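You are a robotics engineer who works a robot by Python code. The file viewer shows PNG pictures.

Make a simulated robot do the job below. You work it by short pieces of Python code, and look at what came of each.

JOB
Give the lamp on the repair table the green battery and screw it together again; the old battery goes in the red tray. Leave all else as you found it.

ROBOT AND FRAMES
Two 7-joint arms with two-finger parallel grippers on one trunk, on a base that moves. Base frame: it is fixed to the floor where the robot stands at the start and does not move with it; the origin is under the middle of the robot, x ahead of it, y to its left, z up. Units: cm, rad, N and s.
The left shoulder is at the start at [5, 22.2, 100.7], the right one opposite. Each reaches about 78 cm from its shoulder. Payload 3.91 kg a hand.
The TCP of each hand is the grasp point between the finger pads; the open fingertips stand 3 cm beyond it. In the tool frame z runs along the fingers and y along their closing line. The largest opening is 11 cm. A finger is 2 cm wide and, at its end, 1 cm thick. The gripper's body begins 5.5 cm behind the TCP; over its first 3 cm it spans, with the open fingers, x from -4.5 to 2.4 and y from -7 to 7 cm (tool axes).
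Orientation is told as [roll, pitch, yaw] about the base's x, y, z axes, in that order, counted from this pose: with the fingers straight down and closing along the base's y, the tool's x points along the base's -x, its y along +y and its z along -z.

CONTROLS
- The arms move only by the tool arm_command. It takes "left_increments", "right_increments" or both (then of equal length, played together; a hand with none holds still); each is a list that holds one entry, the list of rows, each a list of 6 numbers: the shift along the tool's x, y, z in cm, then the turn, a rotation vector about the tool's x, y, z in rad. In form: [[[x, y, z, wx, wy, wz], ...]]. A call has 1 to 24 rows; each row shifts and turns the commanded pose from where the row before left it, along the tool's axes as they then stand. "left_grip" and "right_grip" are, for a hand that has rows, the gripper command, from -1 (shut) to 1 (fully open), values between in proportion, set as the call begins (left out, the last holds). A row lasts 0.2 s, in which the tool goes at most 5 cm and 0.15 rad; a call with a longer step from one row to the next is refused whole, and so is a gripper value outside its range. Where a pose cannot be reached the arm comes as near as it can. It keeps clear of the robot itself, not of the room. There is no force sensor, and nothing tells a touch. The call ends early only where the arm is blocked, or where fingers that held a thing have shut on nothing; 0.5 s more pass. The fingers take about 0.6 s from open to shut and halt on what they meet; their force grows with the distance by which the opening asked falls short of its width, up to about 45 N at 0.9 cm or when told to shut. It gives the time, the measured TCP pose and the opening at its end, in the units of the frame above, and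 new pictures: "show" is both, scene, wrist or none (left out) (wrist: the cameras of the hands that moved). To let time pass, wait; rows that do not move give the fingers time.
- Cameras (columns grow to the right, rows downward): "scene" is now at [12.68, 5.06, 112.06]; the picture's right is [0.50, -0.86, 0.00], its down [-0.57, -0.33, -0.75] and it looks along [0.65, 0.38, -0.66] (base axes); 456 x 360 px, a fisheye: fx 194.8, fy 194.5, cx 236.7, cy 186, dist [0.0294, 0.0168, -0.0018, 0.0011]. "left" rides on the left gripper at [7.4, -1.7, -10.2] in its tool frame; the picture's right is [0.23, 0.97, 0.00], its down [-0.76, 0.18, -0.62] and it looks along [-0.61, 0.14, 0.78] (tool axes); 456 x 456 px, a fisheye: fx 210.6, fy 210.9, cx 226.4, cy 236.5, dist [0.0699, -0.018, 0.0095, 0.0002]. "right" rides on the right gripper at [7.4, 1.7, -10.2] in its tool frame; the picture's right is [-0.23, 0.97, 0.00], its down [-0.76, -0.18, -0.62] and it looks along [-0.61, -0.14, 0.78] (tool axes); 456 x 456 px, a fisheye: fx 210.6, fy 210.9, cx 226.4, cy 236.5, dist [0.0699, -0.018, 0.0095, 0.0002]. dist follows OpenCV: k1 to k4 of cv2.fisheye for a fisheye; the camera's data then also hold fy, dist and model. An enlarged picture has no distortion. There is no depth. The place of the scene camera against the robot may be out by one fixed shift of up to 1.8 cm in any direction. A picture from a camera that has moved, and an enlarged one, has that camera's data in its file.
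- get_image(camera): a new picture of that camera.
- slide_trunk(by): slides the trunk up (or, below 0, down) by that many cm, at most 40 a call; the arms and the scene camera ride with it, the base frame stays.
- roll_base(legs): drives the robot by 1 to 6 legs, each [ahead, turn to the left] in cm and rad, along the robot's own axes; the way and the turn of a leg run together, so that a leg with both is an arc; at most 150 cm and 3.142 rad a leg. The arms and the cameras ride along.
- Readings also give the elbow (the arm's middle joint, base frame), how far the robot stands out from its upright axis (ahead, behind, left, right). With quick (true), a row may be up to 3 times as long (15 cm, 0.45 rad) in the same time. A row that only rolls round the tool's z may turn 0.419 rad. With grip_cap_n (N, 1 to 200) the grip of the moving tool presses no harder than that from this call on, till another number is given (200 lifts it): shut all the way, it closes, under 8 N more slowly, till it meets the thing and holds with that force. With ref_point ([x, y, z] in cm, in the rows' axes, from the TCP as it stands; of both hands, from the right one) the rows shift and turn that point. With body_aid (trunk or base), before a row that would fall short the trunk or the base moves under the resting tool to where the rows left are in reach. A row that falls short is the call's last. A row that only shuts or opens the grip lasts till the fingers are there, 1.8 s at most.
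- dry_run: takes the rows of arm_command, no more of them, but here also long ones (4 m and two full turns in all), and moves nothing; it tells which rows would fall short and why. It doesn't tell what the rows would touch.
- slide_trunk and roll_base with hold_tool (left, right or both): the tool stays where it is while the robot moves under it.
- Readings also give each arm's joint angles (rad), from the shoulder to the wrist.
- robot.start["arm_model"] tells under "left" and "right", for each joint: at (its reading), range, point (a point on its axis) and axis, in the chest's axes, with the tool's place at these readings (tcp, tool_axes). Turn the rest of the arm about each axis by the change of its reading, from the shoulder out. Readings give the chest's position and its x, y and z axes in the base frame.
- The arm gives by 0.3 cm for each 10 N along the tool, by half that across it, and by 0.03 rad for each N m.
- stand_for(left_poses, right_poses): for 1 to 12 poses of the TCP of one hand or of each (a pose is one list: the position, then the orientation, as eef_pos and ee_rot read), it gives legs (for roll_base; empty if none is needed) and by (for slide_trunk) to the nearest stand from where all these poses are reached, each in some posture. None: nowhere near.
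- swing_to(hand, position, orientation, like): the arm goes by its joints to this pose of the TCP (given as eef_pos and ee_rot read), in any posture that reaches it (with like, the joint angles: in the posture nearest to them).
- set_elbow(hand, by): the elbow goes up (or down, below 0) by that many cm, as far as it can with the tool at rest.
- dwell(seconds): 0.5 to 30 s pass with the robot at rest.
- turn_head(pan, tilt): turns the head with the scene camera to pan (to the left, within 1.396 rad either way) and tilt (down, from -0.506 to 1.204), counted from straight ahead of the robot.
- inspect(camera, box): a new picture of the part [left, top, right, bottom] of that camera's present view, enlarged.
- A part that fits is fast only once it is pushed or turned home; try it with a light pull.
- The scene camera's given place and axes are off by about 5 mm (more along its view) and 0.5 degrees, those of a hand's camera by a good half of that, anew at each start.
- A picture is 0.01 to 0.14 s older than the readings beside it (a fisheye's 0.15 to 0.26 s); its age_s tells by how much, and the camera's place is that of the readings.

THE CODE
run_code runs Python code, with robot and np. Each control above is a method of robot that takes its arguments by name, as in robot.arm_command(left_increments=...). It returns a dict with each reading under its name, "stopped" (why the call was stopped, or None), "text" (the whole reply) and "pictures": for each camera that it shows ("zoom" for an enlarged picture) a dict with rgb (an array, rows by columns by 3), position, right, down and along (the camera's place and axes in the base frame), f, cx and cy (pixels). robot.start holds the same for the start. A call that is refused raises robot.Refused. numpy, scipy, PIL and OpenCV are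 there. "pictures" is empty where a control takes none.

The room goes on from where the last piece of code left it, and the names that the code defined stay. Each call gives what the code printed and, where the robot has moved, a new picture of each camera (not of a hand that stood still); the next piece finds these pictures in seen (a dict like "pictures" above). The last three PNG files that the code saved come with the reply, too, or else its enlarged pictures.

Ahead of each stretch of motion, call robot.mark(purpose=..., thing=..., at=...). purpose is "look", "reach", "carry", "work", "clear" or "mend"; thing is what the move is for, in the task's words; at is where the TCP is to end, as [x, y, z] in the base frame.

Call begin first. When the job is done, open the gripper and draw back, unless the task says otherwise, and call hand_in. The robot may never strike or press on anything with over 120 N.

Request:
begin()

```text
The code runs in /workdir/runs/start0.
clock: 0.0
left_eef_pos: [39.0, 40.72, 93.06]
left_ee_rot: [0.001, 0.0, 0.001]
left_opening: 10.97
left_joint angles: [-0.4, 1.965, 0.504, 1.766, 1.939, -1.573, 0.37]
left_elbow: [11.5, 49.15, 111.14]
right_eef_pos: [39.66, 7.14, 99.47]
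right_ee_rot: [0.001, 0.001, 0.001]
right_opening: 10.99
right_joint angles: [1.913, -0.01, -1.393, 1.316, -1.274, 1.815, -1.747]
right_elbow: [32.94, -20.32, 110.99]
trunk travel left (down, up): [-24.9, 23.4]
robot x, y, heading: [0.01, 0.14, -0.003]
stands out: [44.2, 29.3, 56.2, 29.3]
chest position: [0.0, -0.08, 100.58]
chest axes: [[1.0, 0.0, 0.0], [0.0, 1.0, 0.0], [0.0, 0.0, 1.0]]
head pan, tilt: [0.529, 0.719]
at 0 s; pictures: scene, right, left
```

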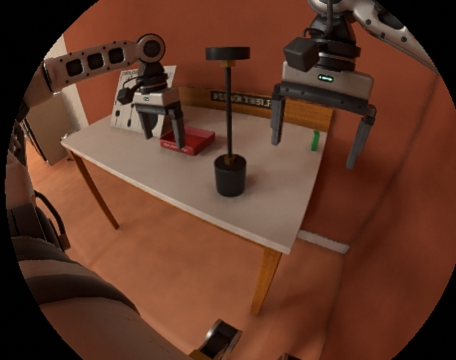

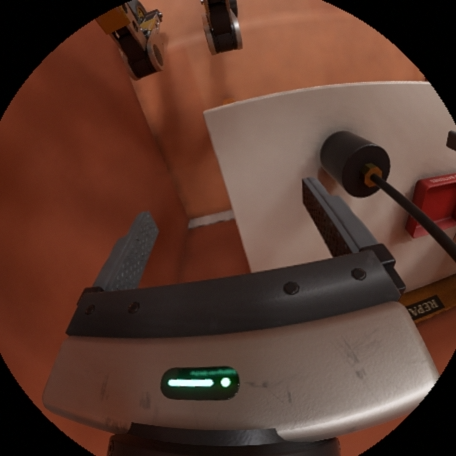

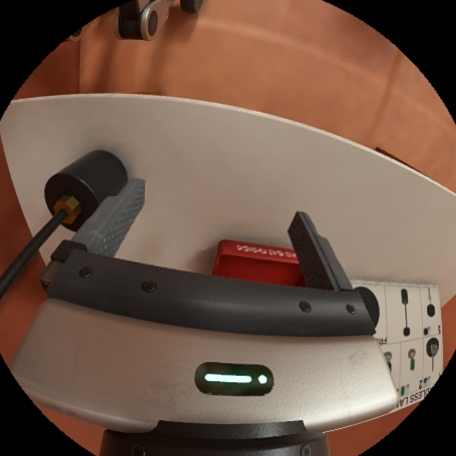

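```python
from PIL import Image
import cv2
print(robot.start.keys())
print(robot.start['arm_model'])
for k,v in robot.start['pictures'].items():
    print(k,{a:b for a,b in v.items() if a!='rgb'})
r=robot.inspect(camera='scene',box=[100,55,190,145])
print(r['text'])
r=robot.inspect(camera='scene',box=[150,35,320,205])
r=robot.inspect(camera='left',box=[335,270,456,420])
```

```text
dict_keys(['stopped', 'text', 'clock', 'left_eef_pos', 'left_ee_rot', 'left_opening', 'left_joint angles', 'left_elbow', 'right_eef_pos', 'right_ee_rot', 'right_opening', 'right_joint angles', 'right_elbow', 'trunk travel left (down, up)', 'robot x, y, heading', 'stands out', 'chest position', 'chest axes', 'head pan, tilt', 'pictures', 'arm_model'])
{'left': {'at': [-0.39898, 1.96472, 0.50492, 1.76558, 1.93958, -1.57219, 0.37053], 'range': [[-1.15192, 2.96706], [-0.40143, 2.56563], [-2.56563, 2.56563], [0.03491, 2.51327], [-2.86234, 2.86234], [-2.00713, 2.00713], [-3.00197, 3.00197]], 'point': [[5.0, 15.78, 0.0], [5.0, 22.22, 0.0], [6.33, 30.47, 3.16], [11.4, 49.33, 10.67], [20.66, 47.75, 11.4], [38.93, 40.68, 11.44], [38.93, 40.68, 5.94]], 'axis': [[0.0, -1.0, 0.0], [0.9214, 0.0, -0.3886], [-0.1491, -0.9234, -0.3536], [0.1317, 0.3359, -0.9326], [-0.9326, 0.3609, -0.0017], [-0.3609, -0.9326, -0.0003], [-0.0004, -0.0002, 1.0]], 'slides': [False, False, False, False, False, False, False], 'tcp': [38.94, 40.68, -7.56], 'tool_axes': [[-1.0, -0.0013, -0.0004], [-0.0013, 1.0, 0.0002], [0.0004, 0.0002, -1.0]]}, 'right': {'at': [1.91236, -0.01012, -1.39312, 1.31598, -1.27461, 1.81479, -1.74777], 'range': [[-1.15192, 2.96706], [-0.40143, 2.56563], [-2.56563, 2.56563], [0.03491, 2.51327], [-2.86234, 2.86234], [-2.00713, 2.00713], [-3.00197, 3.00197]], 'point': [[5.0, -15.78, 0.0], [5.0, -22.22, 0.0],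 [13.41, -22.13, 2.99], [32.9, -19.95, 10.29], [36.34, -11.63, 13.09], [39.69, 7.08, 17.84], [39.69, 7.08, 12.34]], 'axis': [[0.0, -1.0, 0.0], [0.335, 0.0, -0.9422], [0.9422, 0.0102, 0.3349], [-0.328, -0.1767, 0.928], [0.171, 0.955, 0.2422], [-0.9843, 0.1762, 0.0002], [-0.0001, 0.0007, -1.0]], 'slides': [False, False, False, False, False, False, False], 'tcp': [39.68, 7.09, -1.16], 'tool_axes': [[-1.0, 0.0003, 0.0001], [0.0003, 1.0, 0.0007], [-0.0001, 0.0007, -1.0]]}}
scene {'position': array([ 12.68,   5.06, 112.06]), 'right': array([ 0.504 , -0.8637,  0.    ]), 'down': array([-0.5685, -0.3318, -0.7528]), 'along': array([ 0.6502,  0.3794, -0.6583]), 'f': 194.8, 'cx': 236.7, 'cy': 186.0, 'fy': 194.5, 'dist': array([ 0.0294,  0.0168, -0.0018,  0.0011]), 'model': 'fisheye', 'age_s': 0.222}
right {'position': array([ 32.39,   8.87, 109.68]), 'right': array([0.2279, 0.9737, 0.0011]), 'down': array([ 0.7618, -0.1789,  0.6227]), 'along': array([ 0.6065, -0.141 , -0.7825]), 'f': 210.6, 'cx': 226.4, 'cy': 236.5, 'fy': 210.9, 'dist': array([ 0.0699, -0.018 ,  0.0095,  0.0002]), 'model': 'fisheye', 'age_s': 0.18}
left {'position': array([ 31.57,  38.95, 103.29]), 'right': array([-2.298e-01,  9.732e-01,  8.000e-04]), 'down': array([0.7601, 0.179 , 0.6246]), 'along': array([ 0.6077,  0.1442, -0.781 ]), 'f': 210.6, 'cx': 226.4, 'cy': 236.5, 'fy': 210.9, 'dist': array([ 0.0699, -0.018 ,  0.0095,  0.0002]), 'model': 'fisheye', 'age_s': 0.19}
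3.19 times; it has an f, cx and cy of its own
at 0 s; pictures: 002_zoom.png, 003_zoom.png, 004_zoom.png
```

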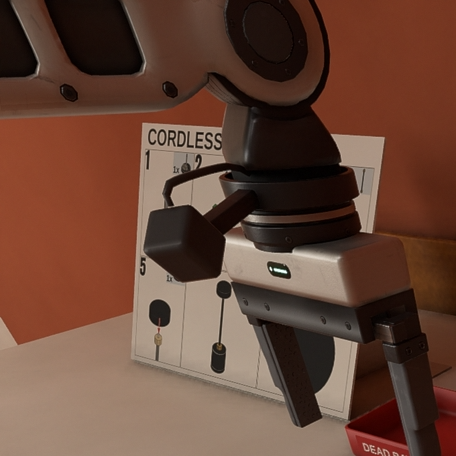

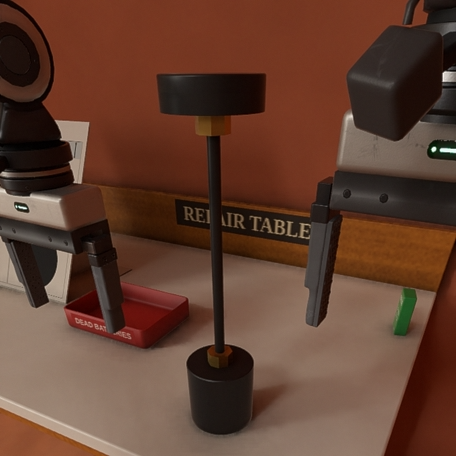

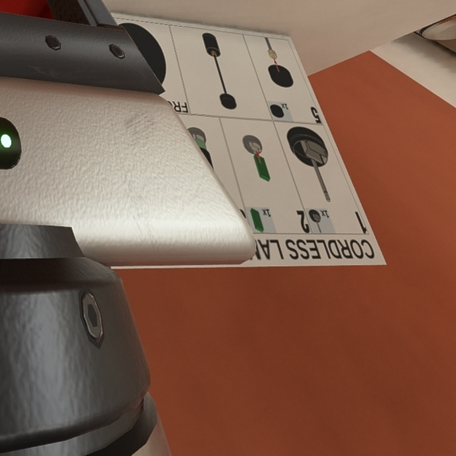

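```python
def save(p,name,rot=0,scale=1):
    im=Image.fromarray(np.asarray(p['rgb'] if isinstance(p,dict) else p).astype(np.uint8))
    if rot: im=im.rotate(rot,expand=True,resample=Image.BICUBIC)
    if scale!=1: im=im.resize((int(im.width*scale),int(im.height*scale)),Image.LANCZOS)
    im.save(name)
def zoom(cam,box):
    return robot.inspect(camera=cam,box=[int(round(b)) for b in box])['pictures']['zoom']
z=zoom('left',[380,325,450,410]); save(z,'a.png',180,2)
z=zoom('left',[365,275,450,350]); save(z,'b.png',180,2)
z=zoom('scene',[105,90,150,135]); save(z,'c.png',0,2)
print({a:b for a,b in z.items() if a!='rgb'})
```

```text
{'position': array([ 12.68,   5.06, 112.06]), 'right': array([ 0.504 , -0.8637,  0.    ]), 'down': array([-0.5685, -0.3318, -0.7528]), 'along': array([ 0.6502,  0.3794, -0.6583]), 'f': 1223.3, 'cx': 1048.4, 'cy': 784.9, 'age_s': 0.222}
at 0 s; pictures: a.png, b.png, c.png
```

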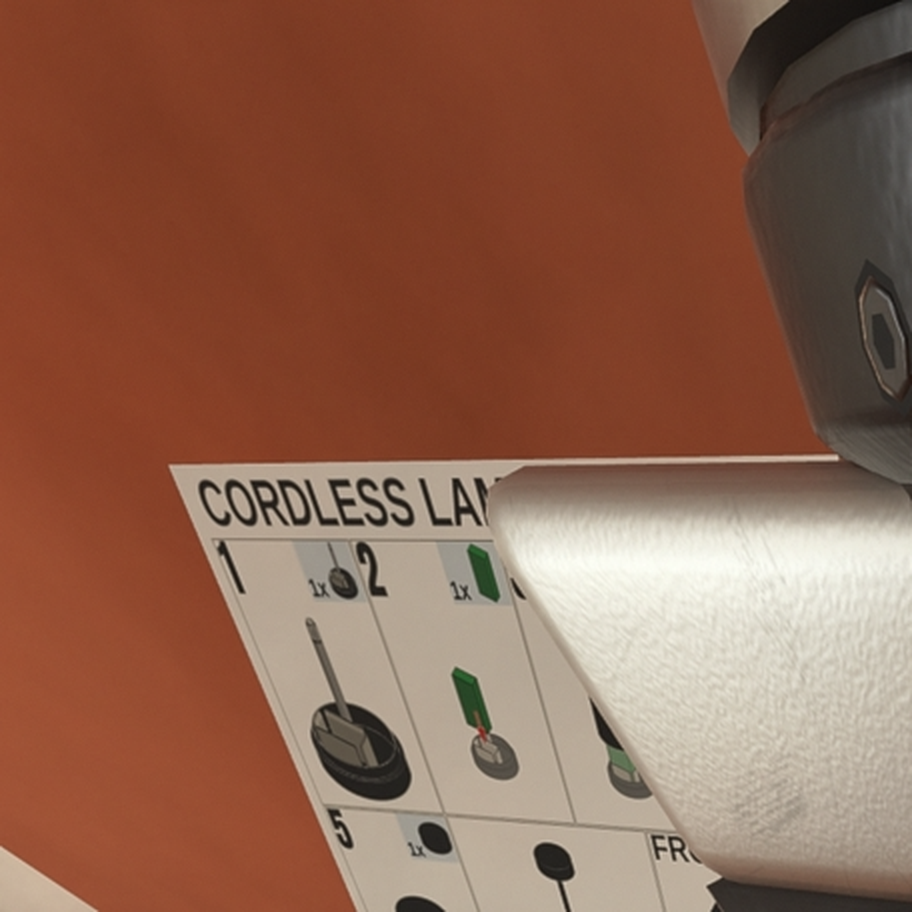

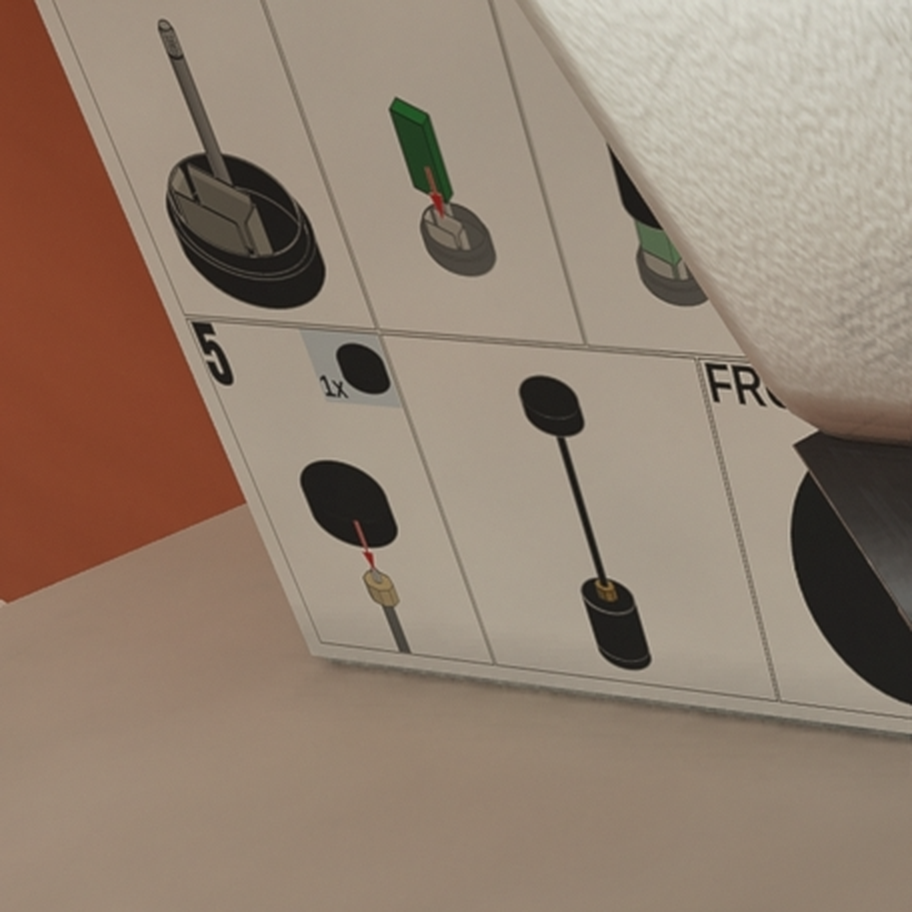

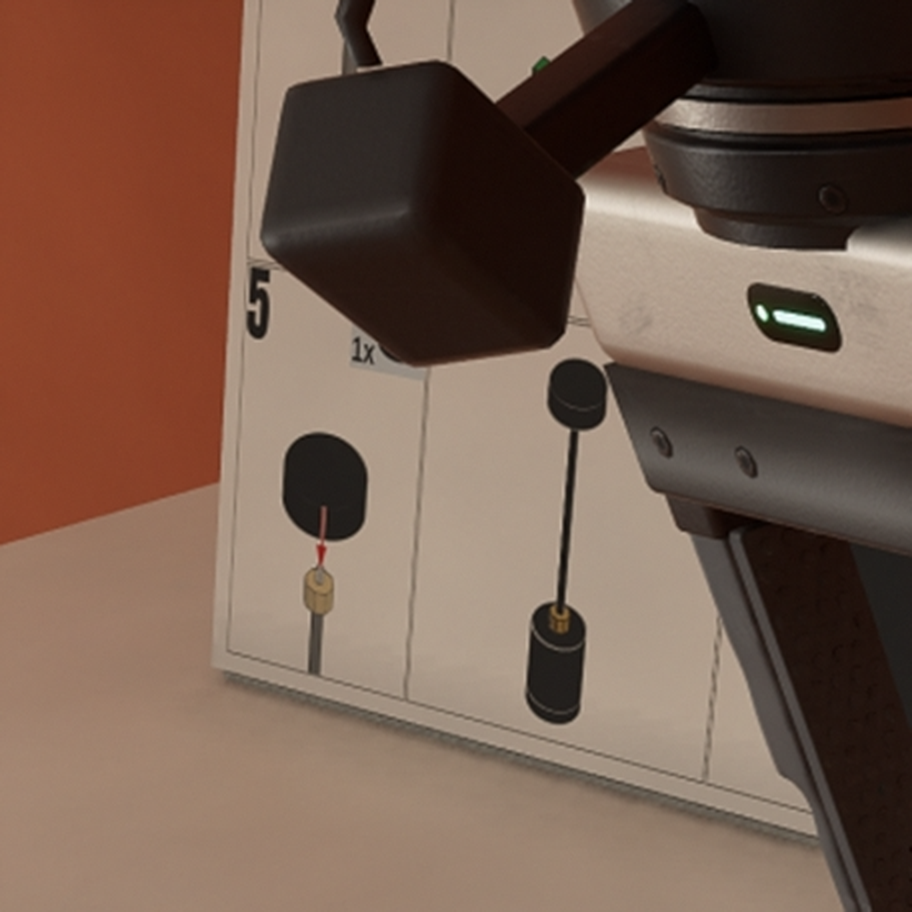

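```python
from scipy.spatial.transform import Rotation as Rot
def ray(p,u,v):
    if p.get('model')=='fisheye':
        K=np.array([[p['f'],0,p['cx']],[0,p['fy'],p['cy']],[0,0,1.]])
        xd=(u-p['cx'])/p['f']; yd=(v-p['cy'])/p['fy']; td=np.hypot(xd,yd); k=p['dist']; t=td
        for i in range(20):
            f=t*(1+k[0]*t**2+k[1]*t**4+k[2]*t**6+k[3]*t**8)-td
            t-=f/(1+3*k[0]*t**2+5*k[1]*t**4+7*k[2]*t**6+9*k[3]*t**8)
        d=np.array([np.sin(t)*xd/td,np.sin(t)*yd/td,np.cos(t)]) if td>1e-9 else np.array([0,0,1.])
    else:
        d=np.array([(u-p['cx'])/p['f'],(v-p['cy'])/p['f'],1.])
    w=d[0]*np.array(p['right'])+d[1]*np.array(p['down'])+d[2]*np.array(p['along'])
    return np.array(p['position'],float),w/np.linalg.norm(w)
def proj(p,X):
    X=np.atleast_2d(X)-np.array(p['position'])
    x=X@np.array(p['right']);y=X@np.array(p['down']);z=X@np.array(p['along'])
    if p.get('model')=='fisheye':
        r=np.hypot(x,y);t=np.arctan2(r,z);k=p['dist']
        td=t*(1+k[0]*t**2+k[1]*t**4+k[2]*t**6+k[3]*t**8)
        return np.stack([p['cx']+p['f']*td*x/r,p['cy']+p['fy']*td*y/r],1)
    return np.stack([p['cx']+p['f']*x/z,p['cy']+p['f']*y/z],1)
def onz(p,u,v,z):
    o,d=ray(p,u,v); return o+d*(z-o[2])/d[2]
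def tri(*obs):
    A=np.zeros((3,3));b=np.zeros(3);rs=[]
    for p,u,v in obs:
        o,d=ray(p,u,v);M=np.eye(3)-np.outer(d,d);A+=M;b+=M@o;rs.append((o,M))
    X=np.linalg.solve(A,b)
    return X,[float(np.linalg.norm(M@(X-o))) for o,M in rs]
np.set_printoptions(precision=3,suppress=True)
zs=zoom('scene',[205,148,255,198]); save(zs,'a.png',0,2)
zr=zoom('right',[315,122,399,206]); save(zr,'b.png',0,2)
zl=zoom('left',[38,143,134,239]); save(zl,'c.png',0,2)
```

```text
at 0 s; pictures: a.png, b.png, c.png
```

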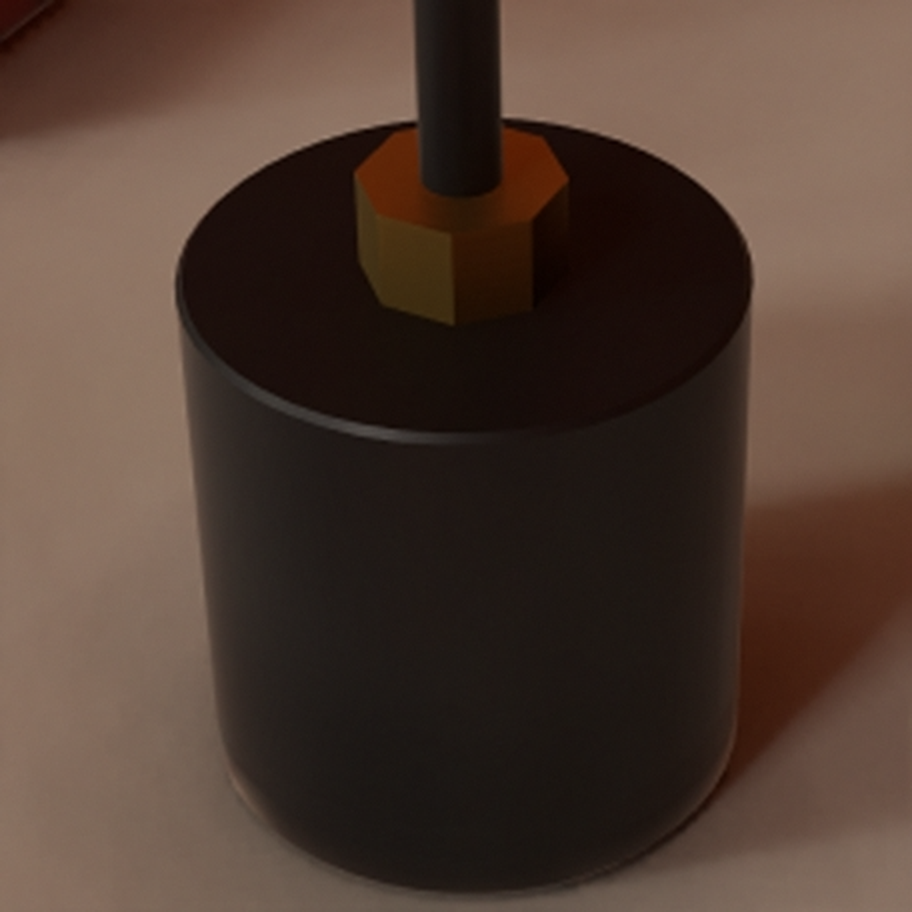

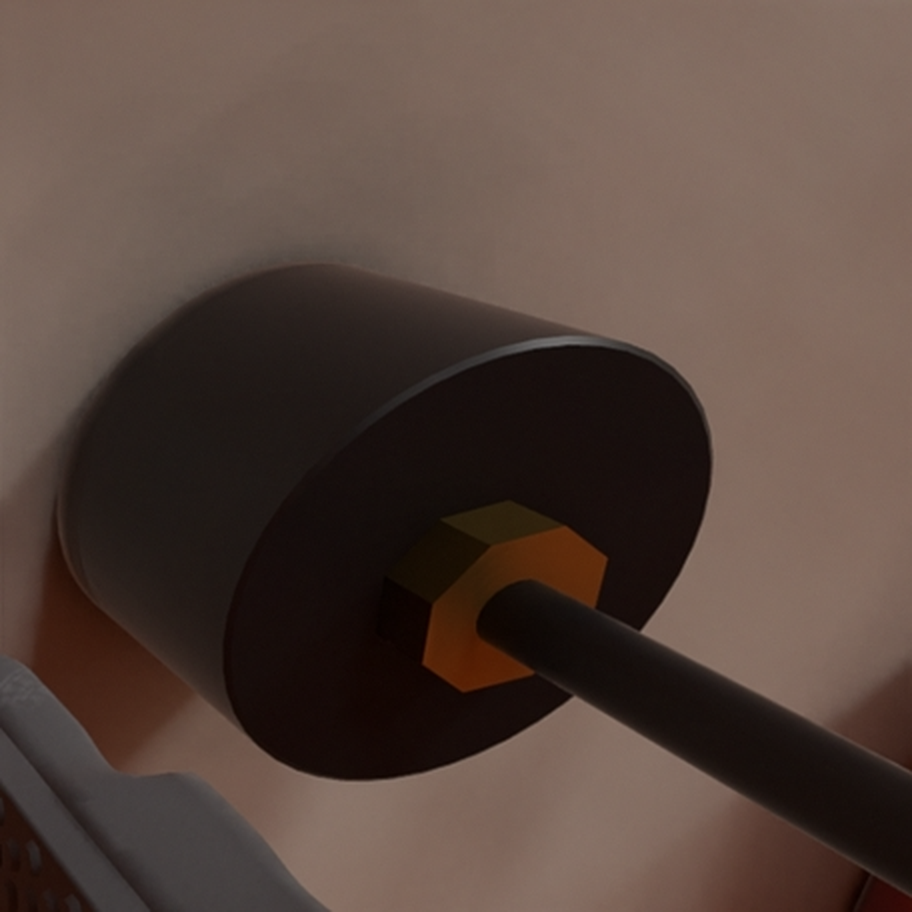

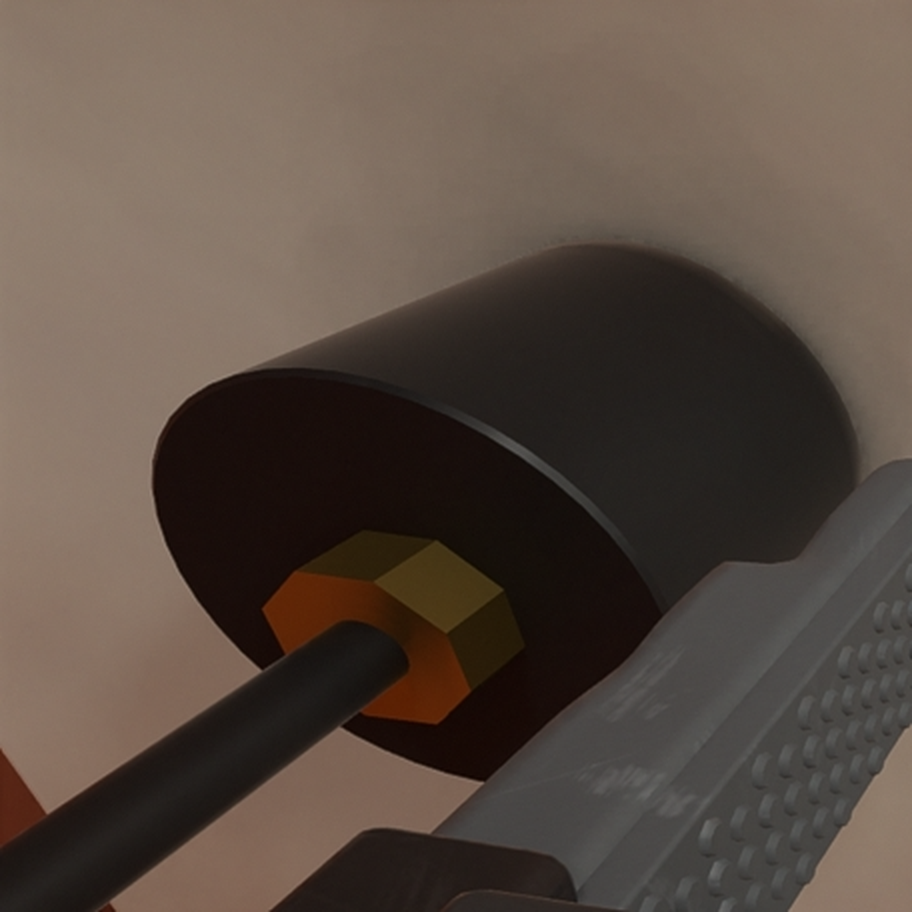

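```python
def H(p,u,v,s=2): return (p,(u+0.5)/s-0.5,(v+0.5)/s-0.5)
print(tri(H(zs,462,178),H(zr,515,611),H(zl,366,649)))
print(tri(H(zr,515,611),H(zl,366,649)))
zt=tri(H(zr,515,611),H(zl,366,649))[0][2]
for p,pts in [(zs,[(355,177),(377,216),(452,234),(532,221),(570,180),(542,138),(393,133)]),(zr,[(423,665),(432,601),(489,546),(563,526),(608,558),(465,693)]),(zl,[(262,609),(299,571),(374,581),(448,632),(470,691),(436,724)])]:
    print(np.array([onz(*H(p,*q),zt) for q in pts]))
zh=zoom('scene',[200,36,256,86]); save(zh,'a.png',0,2)
zb=zoom('scene',[297,123,333,159]); save(zb,'b.png',0,2)
zy=zoom('scene',[155,110,220,165]); save(zy,'c.png',0,2)
```

```text
(array([44.306, 25.048, 87.96 ]), [0.20540979404284374, 0.20106679044850945, 0.017467067553959294])
(array([44.385, 24.926, 87.806]), [0.02009610419844432, 0.02009610419843645])
[[43.962 26.665 87.806]
 [43.331 25.917 87.806]
 [43.465 24.864 87.806]
 [44.238 24.134 87.806]
 [45.317 24.2   87.806]
 [46.012 25.038 87.806]
 [45.119 26.815 87.806]]
[[45.015 23.65  87.806]
 [43.87  23.54  87.806]
 [43.119 24.219 87.806]
 [43.048 25.283 87.806]
 [43.763 26.138 87.806]
 [45.72  24.469 87.806]]
[[44.004 23.641 87.806]
 [43.181 24.409 87.806]
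 [43.109 25.419 87.806]
 [43.798 26.225 87.806]
 [44.88  26.251 87.806]
 [45.691 25.545 87.806]]
at 0 s; pictures: a.png, b.png, c.png
```

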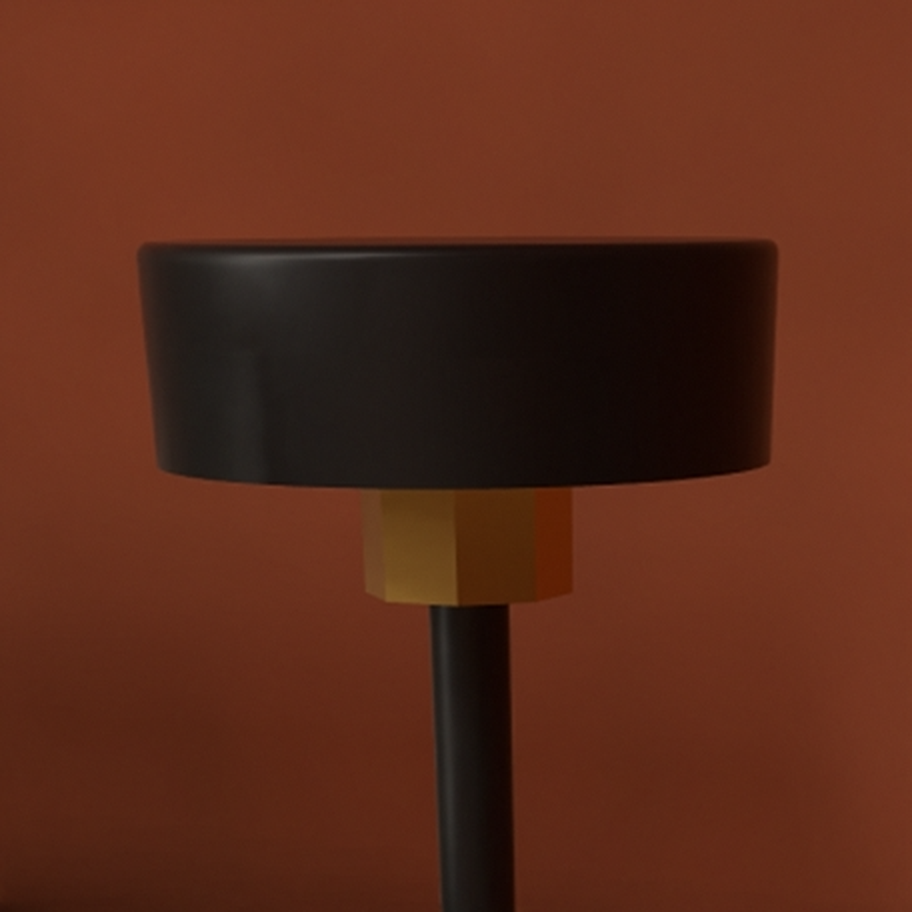

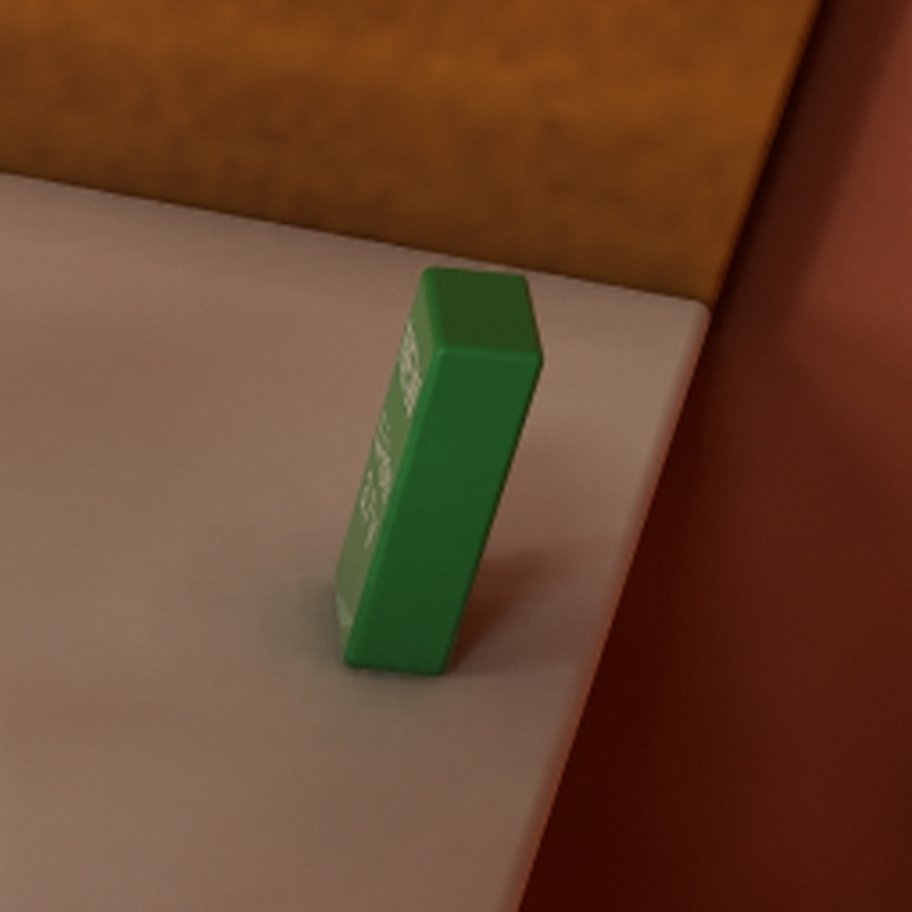

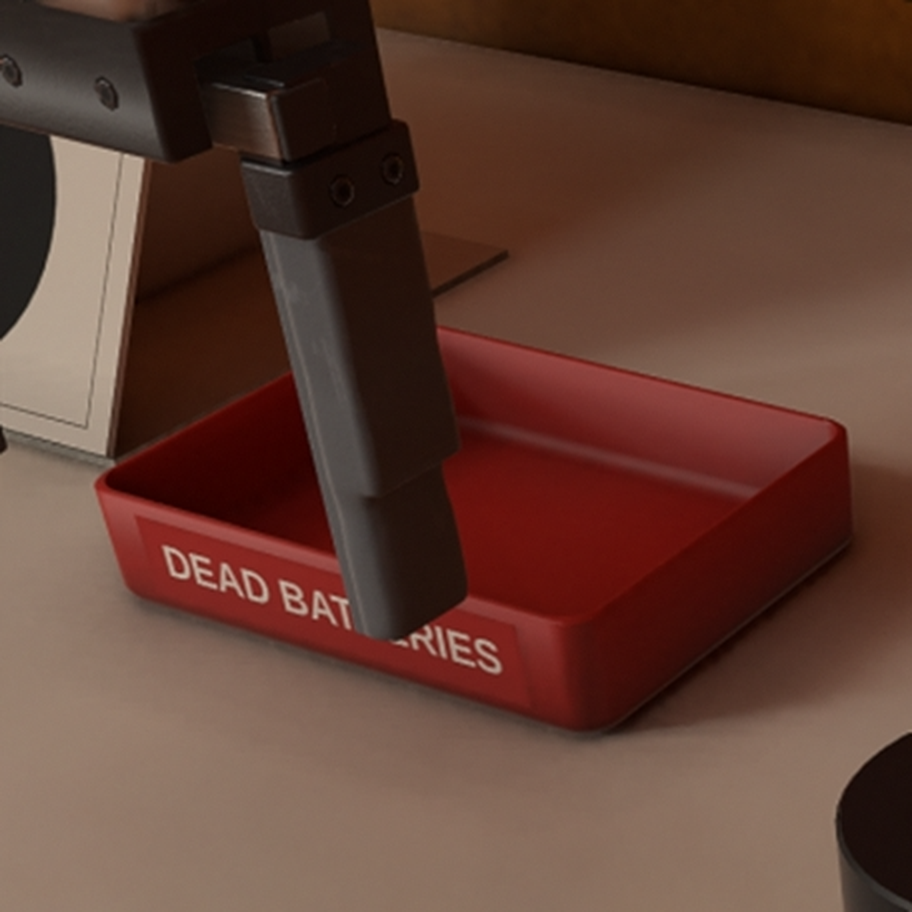

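```python
from scipy.optimize import least_squares
def circ_res(p,pts,cx,cy,z,r):
    return [np.hypot(*(onz(*H(p,*q),z)[:2]-[cx,cy]))-r for q in pts]
top_r=[(222,670),(240,580),(300,480),(400,395),(500,348),(600,337),(680,375),(712,460),(690,555),(640,628),(560,705),(470,758),(370,780),(280,765),(236,725)]
top_l=[(152,475),(175,410),(260,371),(350,377),(450,410),(550,468),(630,555),(165,540),(210,615),(260,665),(350,731),(420,765),(480,780)]
top_s=[(177,290),(200,220),(280,155),(400,120),(540,122),(650,160),(730,225),(752,290),(700,370),(600,420),(460,443),(320,418),(220,360)]
f=least_squares(lambda x:circ_res(zr,top_r,*x)+circ_res(zl,top_l,*x),[44.4,24.9,86,3.8]);print('top',f.x,np.std(f.fun))
f2=least_squares(lambda x:circ_res(zs,top_s,x[0],x[1],f.x[2],x[2]),[44.4,24.9,3.8]);print('top scene',f2.x,np.std(f2.fun))
bot_r=[(57,500),(75,425),(120,360),(190,300),(260,270),(320,262),(65,550),(85,590)]
bot_l=[(560,246),(620,243),(700,265),(780,320),(835,390),(857,450),(850,500)]
bot_s=[(225,770),(270,832),(350,873),(470,892),(590,875),(680,828),(735,755)]
f=least_squares(lambda x:circ_res(zr,bot_r,*x)+circ_res(zl,bot_l,*x),[44.4,24.9,78,3.8]);print('bot',f.x,np.std(f.fun))
f2=least_squares(lambda x:circ_res(zs,bot_s,x[0],x[1],f.x[2],x[2]),[44.4,24.9,3.8]);print('bot scene',f2.x,np.std(f2.fun))
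def onaxis(p,u,v,c):
    o,d=ray(p,u,v); t=((np.array(c[:2])-o[:2])@d[:2])/(d[:2]@d[:2]); X=o+t*d
    n=np.array([-d[1],d[0]])/np.hypot(*d[:2])
    return X[2],(X[:2]-c[:2])@n
c=np.array([44.6,25.4])
for q in [(138,250),(778,248),(158,467),(771,460),(366,592),(573,591),(432,610),(509,610),(442,905),(514,905)]:
    print(q,np.array(onaxis(*H(zh,*q),c)))
S0=robot.start['pictures']
z1=zoom('right',[190,95,230,135]);z2=zoom('scene',[272,232,312,272]);z3=zoom('right',[400,165,456,245]);z4=zoom('left',[205,215,305,295])
def montage(ps,name,cols=2,scale=1,gamma=1):
    ims=[np.asarray(p['rgb'] if isinstance(p,dict) else p) for p in ps]
    h=max(i.shape[0] for i in ims);w=max(i.shape[1] for i in ims);rows=(len(ims)+cols-1)//cols
    M=np.zeros((rows*h,cols*w,3),np.uint8)
    for k,i in enumerate(ims): M[k//cols*h:k//cols*h+i.shape[0],k%cols*w:k%cols*w+i.shape[1]]=(255*(i/255.)**gamma).astype(np.uint8)
    save(M,name,0,scale)
montage([z1,z2,z3,z4],'a.png')
montage([zs],'b.png',1,2,0.45)
montage([zr],'c.png',1,2,0.45)
```

```text
top [44.444 24.881 86.292  3.793] 0.0497129838762757
top scene [44.753 25.523  3.816] 0.056144047096387525
bot [44.412 24.803 78.382  3.68 ] 0.06059103110156922
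bot scene [44.844 25.529  3.947] 0.017506481948068663
(138, 250) [111.424   4.051]
(778, 248) [111.437  -3.864]
(158, 467) [109.292   4.064]
(771, 460) [109.339  -3.888]
(366, 592) [107.913   1.47 ]
(573, 591) [107.911  -1.309]
(432, 610) [107.704   0.595]
(509, 610) [107.698  -0.443]
(442, 905) [104.16    0.605]
(514, 905) [104.15   -0.439]
at 0 s; pictures: a.png, b.png, c.png
```

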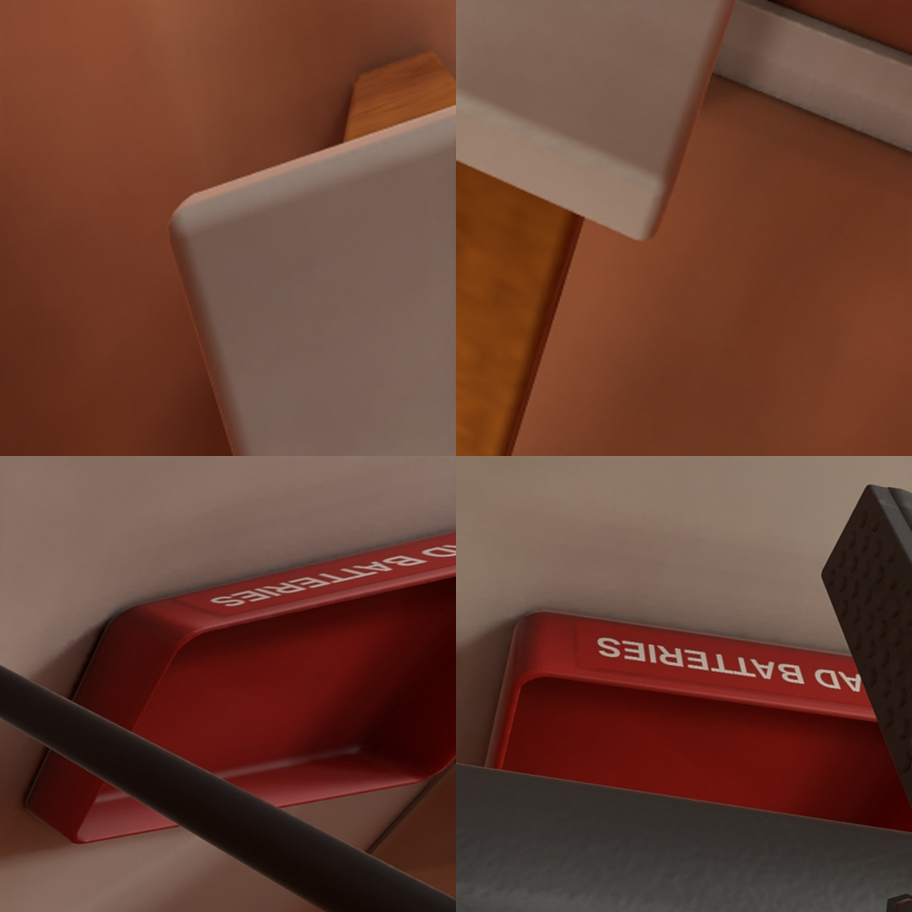

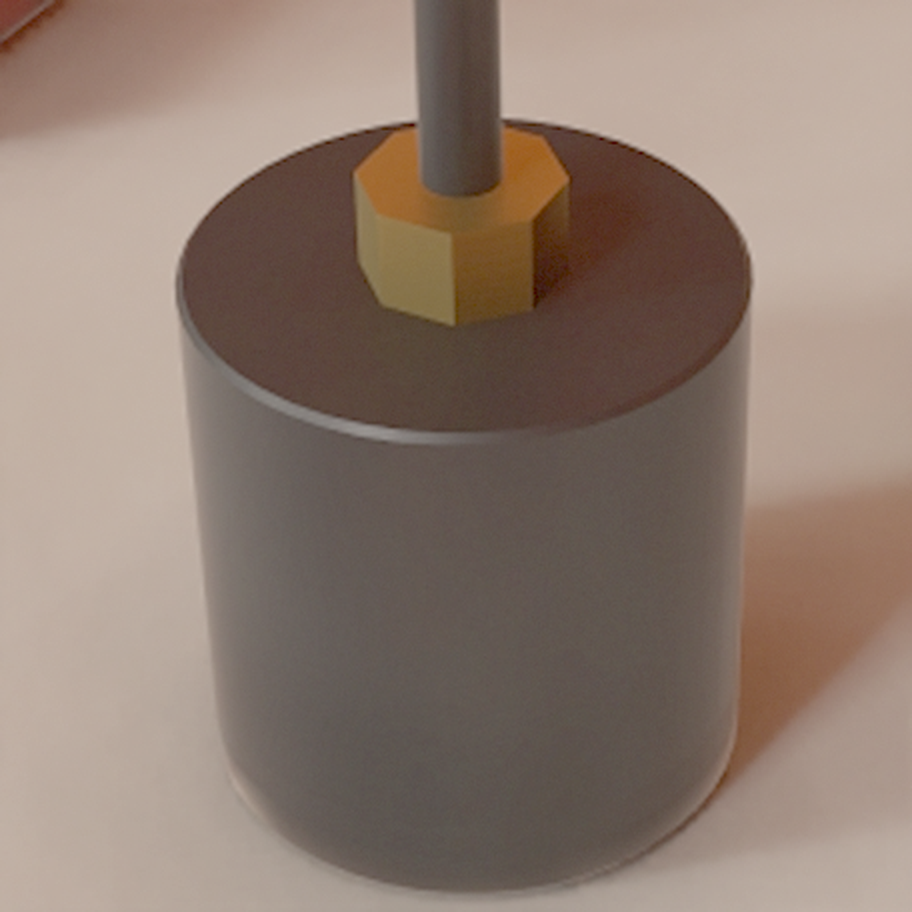

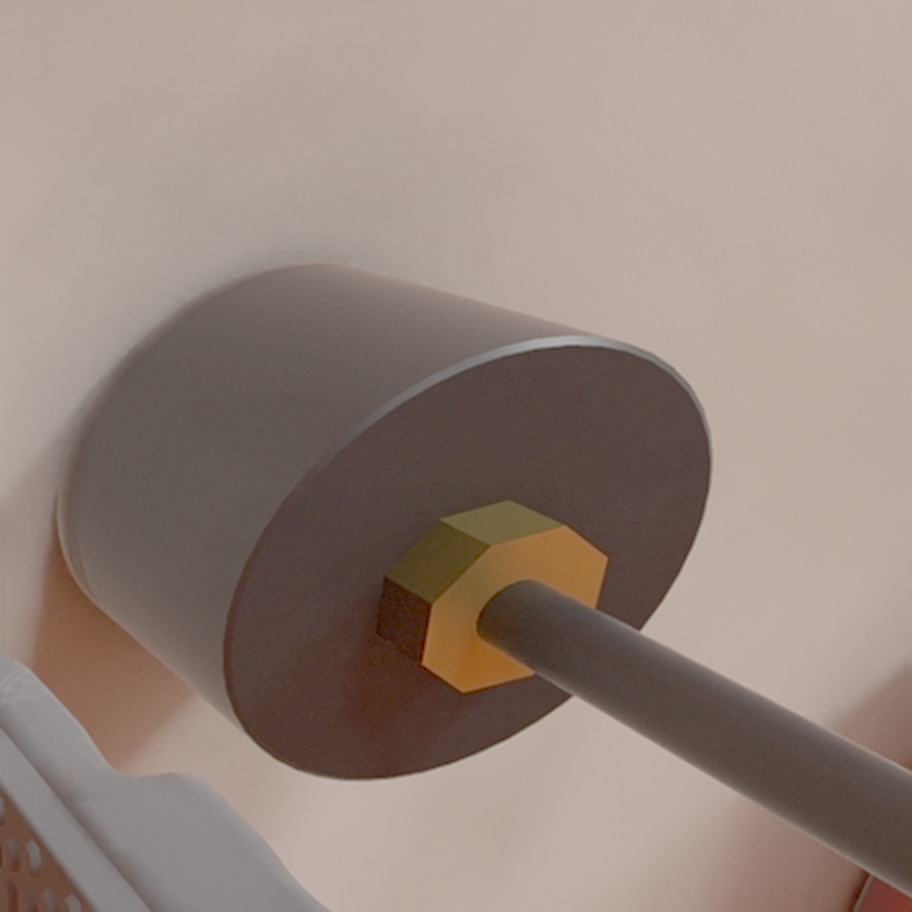

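```python
print('table corner',tri((z1,185,222),(z2,660-456,192)))
print('tray corner top',tri((z3,185,637-456),(z4,520-456,678-456),H(zy,575,622)), tri((z3,185,637-456),(z4,520-456,678-456)))
print('tray corner bot',tri((z3,120,612-456),(z4,522-456,616-456),H(zy,590,733)), tri((z3,120,612-456),(z4,522-456,616-456)))
sc=S0['scene'];rr=S0['right'];ll=S0['left']
ZT=78.0
print('table',[onz(sc,*q,ZT) for q in [(291,248),(62,141),(326,133),(200,209),(115,115)]])
print('table r',[onz(rr,*q,ZT) for q in [(205,112),(300,91),(420,82),(250,270)]])
print('table l',[onz(ll,*q,ZT) for q in [(20,100),(200,97),(440,182)]])
print('back corner',onz(*H(zb,707,305),ZT),onz(*H(zb,0,172),ZT))
print('batt bottom',[onz(*H(zb,*q),ZT) for q in [(345,665),(446,674),(335,580)]])
for h in (6,6.5,7): print(h,'batt top',[onz(*H(zb,*q),ZT+h) for q in [(440,350),(541,357),(426,268),(524,275)]])
print('tray',[onz(*H(zy,*q),ZT+3) for q in [(95,485),(575,625),(847,425)]],[onz(*H(zy,*q),ZT) for q in [(130,592),(590,735),(852,540)]])
print('card',[onz(sc,*q,ZT) for q in [(112,127),(160,139)]])
print('floor',[onz(sc,*q,0) for q in [(298,238),(348,253),(330,300),(315,345),(255,315),(117,229)]])
print('floor r',[onz(rr,*q,0) for q in [(188,219),(232,210),(160,160),(130,90)]])
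montage([sc],'a.png',1,2.2,0.7)
montage([rr],'b.png',1,2,0.7)
```

```text
table corner (array([34.685,  5.328, 78.441]), [0.0849186340635486, 0.08491863406355306])
tray corner top (array([51.227, 42.689, 82.169]), [0.23211143679211804, 0.14760131875503046, 0.29215109055373384]) (array([51.421, 42.638, 82.011]), [0.10076497871079677, 0.10076497871080807])
tray corner bot (array([51.184, 42.699, 79.068]), [0.22766055277470176, 0.19966847002502824, 0.3371053455439678]) (array([51.384, 42.623, 78.938]), [0.10961800728940908, 0.10961800728942456])
table [array([35.352,  5.543, 78.   ]), array([ 30.213, 127.969,  78.   ]), array([96.892,  8.597, 78.   ]), array([34.769, 28.024, 78.   ]), array([ 66.334, 124.6  ,  78.   ])]
table r [array([34.588,  5.313, 78.   ]), array([34.159, 18.995, 78.   ]), array([33.063, 40.895, 78.   ]), array([67.415,  6.109, 78.   ])]
table l [array([34.523, 10.726, 78.   ]), array([32.916, 36.321, 78.   ]), array([31.221, 76.531, 78.   ])]
back corner [97.067  7.995 78.   ] [96.26  24.392 78.   ]
batt bottom [array([76.454, 11.302, 78.   ]), array([77.096,  9.528, 78.   ]), array([79.75 , 12.284, 78.   ])]
6 batt top [array([77.672, 11.426, 84.   ]), array([78.314,  9.748, 84.   ]), array([81.204, 12.458, 84.   ]), array([81.831, 10.754, 84.   ])]
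6.5 batt top [array([76.514, 11.313, 84.5  ]), array([77.144,  9.664, 84.5  ]), array([79.983, 12.326, 84.5  ]), array([80.599, 10.653, 84.5  ])]
7 batt top [array([75.356, 11.199, 85.   ]), array([75.975,  9.581, 85.   ]), array([78.762, 12.194, 85.   ]), array([79.367, 10.551, 85.   ])]
tray [array([51.767, 60.954, 81.   ]), array([52.524, 44.383, 81.   ]), array([65.421, 45.023, 81.   ])] [array([51.421, 60.346, 78.   ]), array([52.156, 44.146, 78.   ]), array([64.33 , 44.348, 78.   ])]
card [array([ 54.1  , 105.729,  78.   ]), array([55.634, 65.921, 78.   ])]
floor [array([97.274,  4.961,  0.   ]), array([101.19 , -32.725,   0.   ]), array([ 63.366, -28.425,   0.   ]), array([ 35.448, -28.687,   0.   ]), array([37.037,  7.857,  0.   ]), array([ 32.504, 124.4  ,   0.   ])]
floor r [array([ 98.152, -31.254,   0.   ]), array([98.174, -2.902,  0.   ]), array([ 57.594, -33.895,   0.   ]), array([ 17.619, -35.953,   0.   ])]
at 0 s; pictures: a.png, b.png
```

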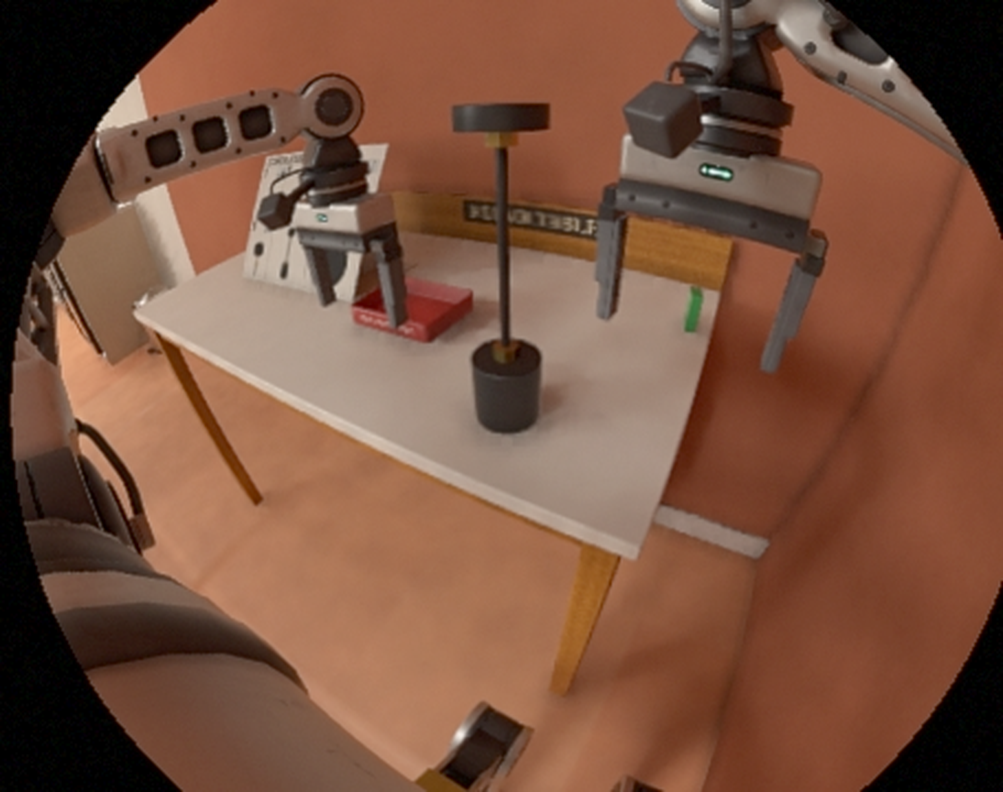

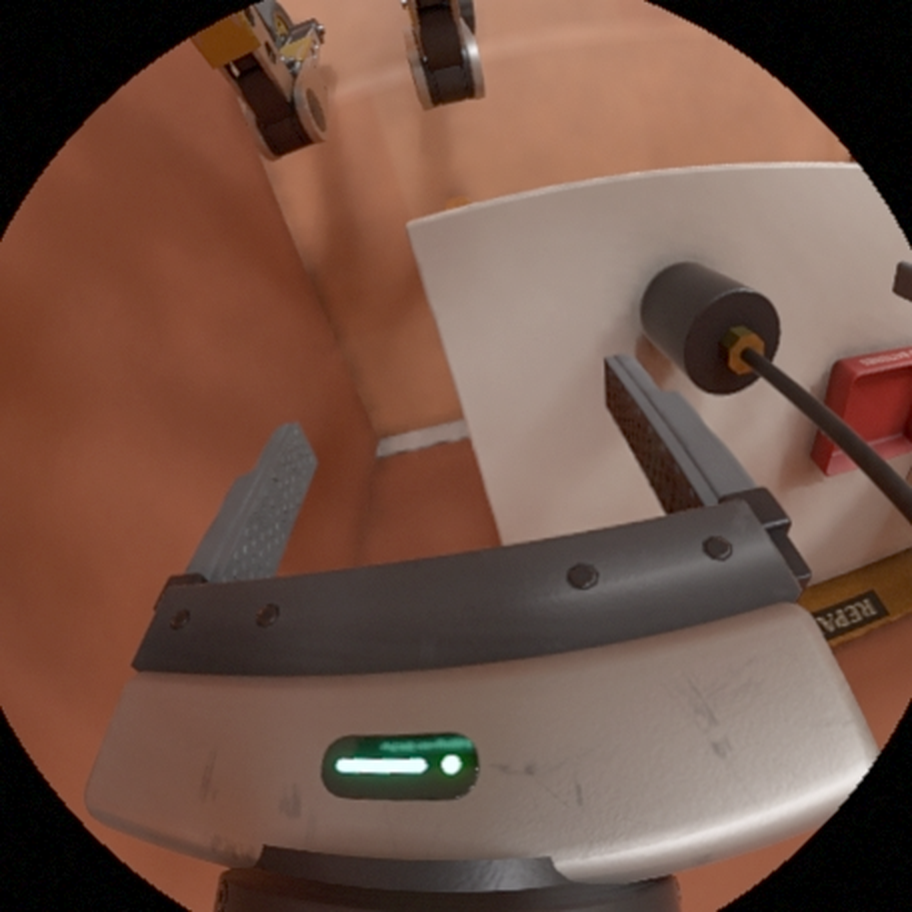

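```python
w1=zoom('right',[95,0,255,120]);w2=zoom('left',[60,0,220,110]);w3=zoom('scene',[170,240,320,360])
montage([w1,w2,w3],'a.png',2,1,0.7)
for l,r in [([[77.5,10.7,85,0,0,-1.27]],None),(None,[[77.5,10.7,85,0,0,1.87]]),(None,[[77.5,10.7,85,0,0,1.87],[44.4,24.9,111,0,0,0],[44.4,24.9,85,0,0,0]]),([[77.5,10.7,85,0,0,-1.27],[44.4,24.9,111,0,0,0],[44.4,24.9,85,0,0,0]],None)]:
    kw={}
    if l: kw['left_poses']=l
    if r: kw['right_poses']=r
    try: print(robot.stand_for(**kw))
    except Exception as e: print(e)
```

```text
{'stopped': None, 'text': 'legs: [[0.0, 1.19], [40.39, 0.0], [0.0, -2.761]]\nby: 0.0', 'legs': [[0.0, 1.19], [40.39, 0.0], [0.0, -2.761]], 'by': 0.0, 'pictures': {}}
{'stopped': None, 'text': 'legs: [[0.0, 1.19], [40.39, 0.0], [0.0, -0.667]]\nby: 0.0', 'legs': [[0.0, 1.19], [40.39, 0.0], [0.0, -0.667]], 'by': 0.0, 'pictures': {}}
{'stopped': None, 'text': 'legs: [[0.0, 1.19], [40.39, 0.0], [0.0, -0.929]]\nby: -10.0', 'legs': [[0.0, 1.19], [40.39, 0.0], [0.0, -0.929]], 'by': -10.0, 'pictures': {}}
{'stopped': None, 'text': 'legs: [[0.0, -1.571], [-15.0, 0.0]]\nby: 0.0', 'legs': [[0.0, -1.571], [-15.0, 0.0]], 'by': 0.0, 'pictures': {}}
at 0 s; pictures: scene, a.png
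```

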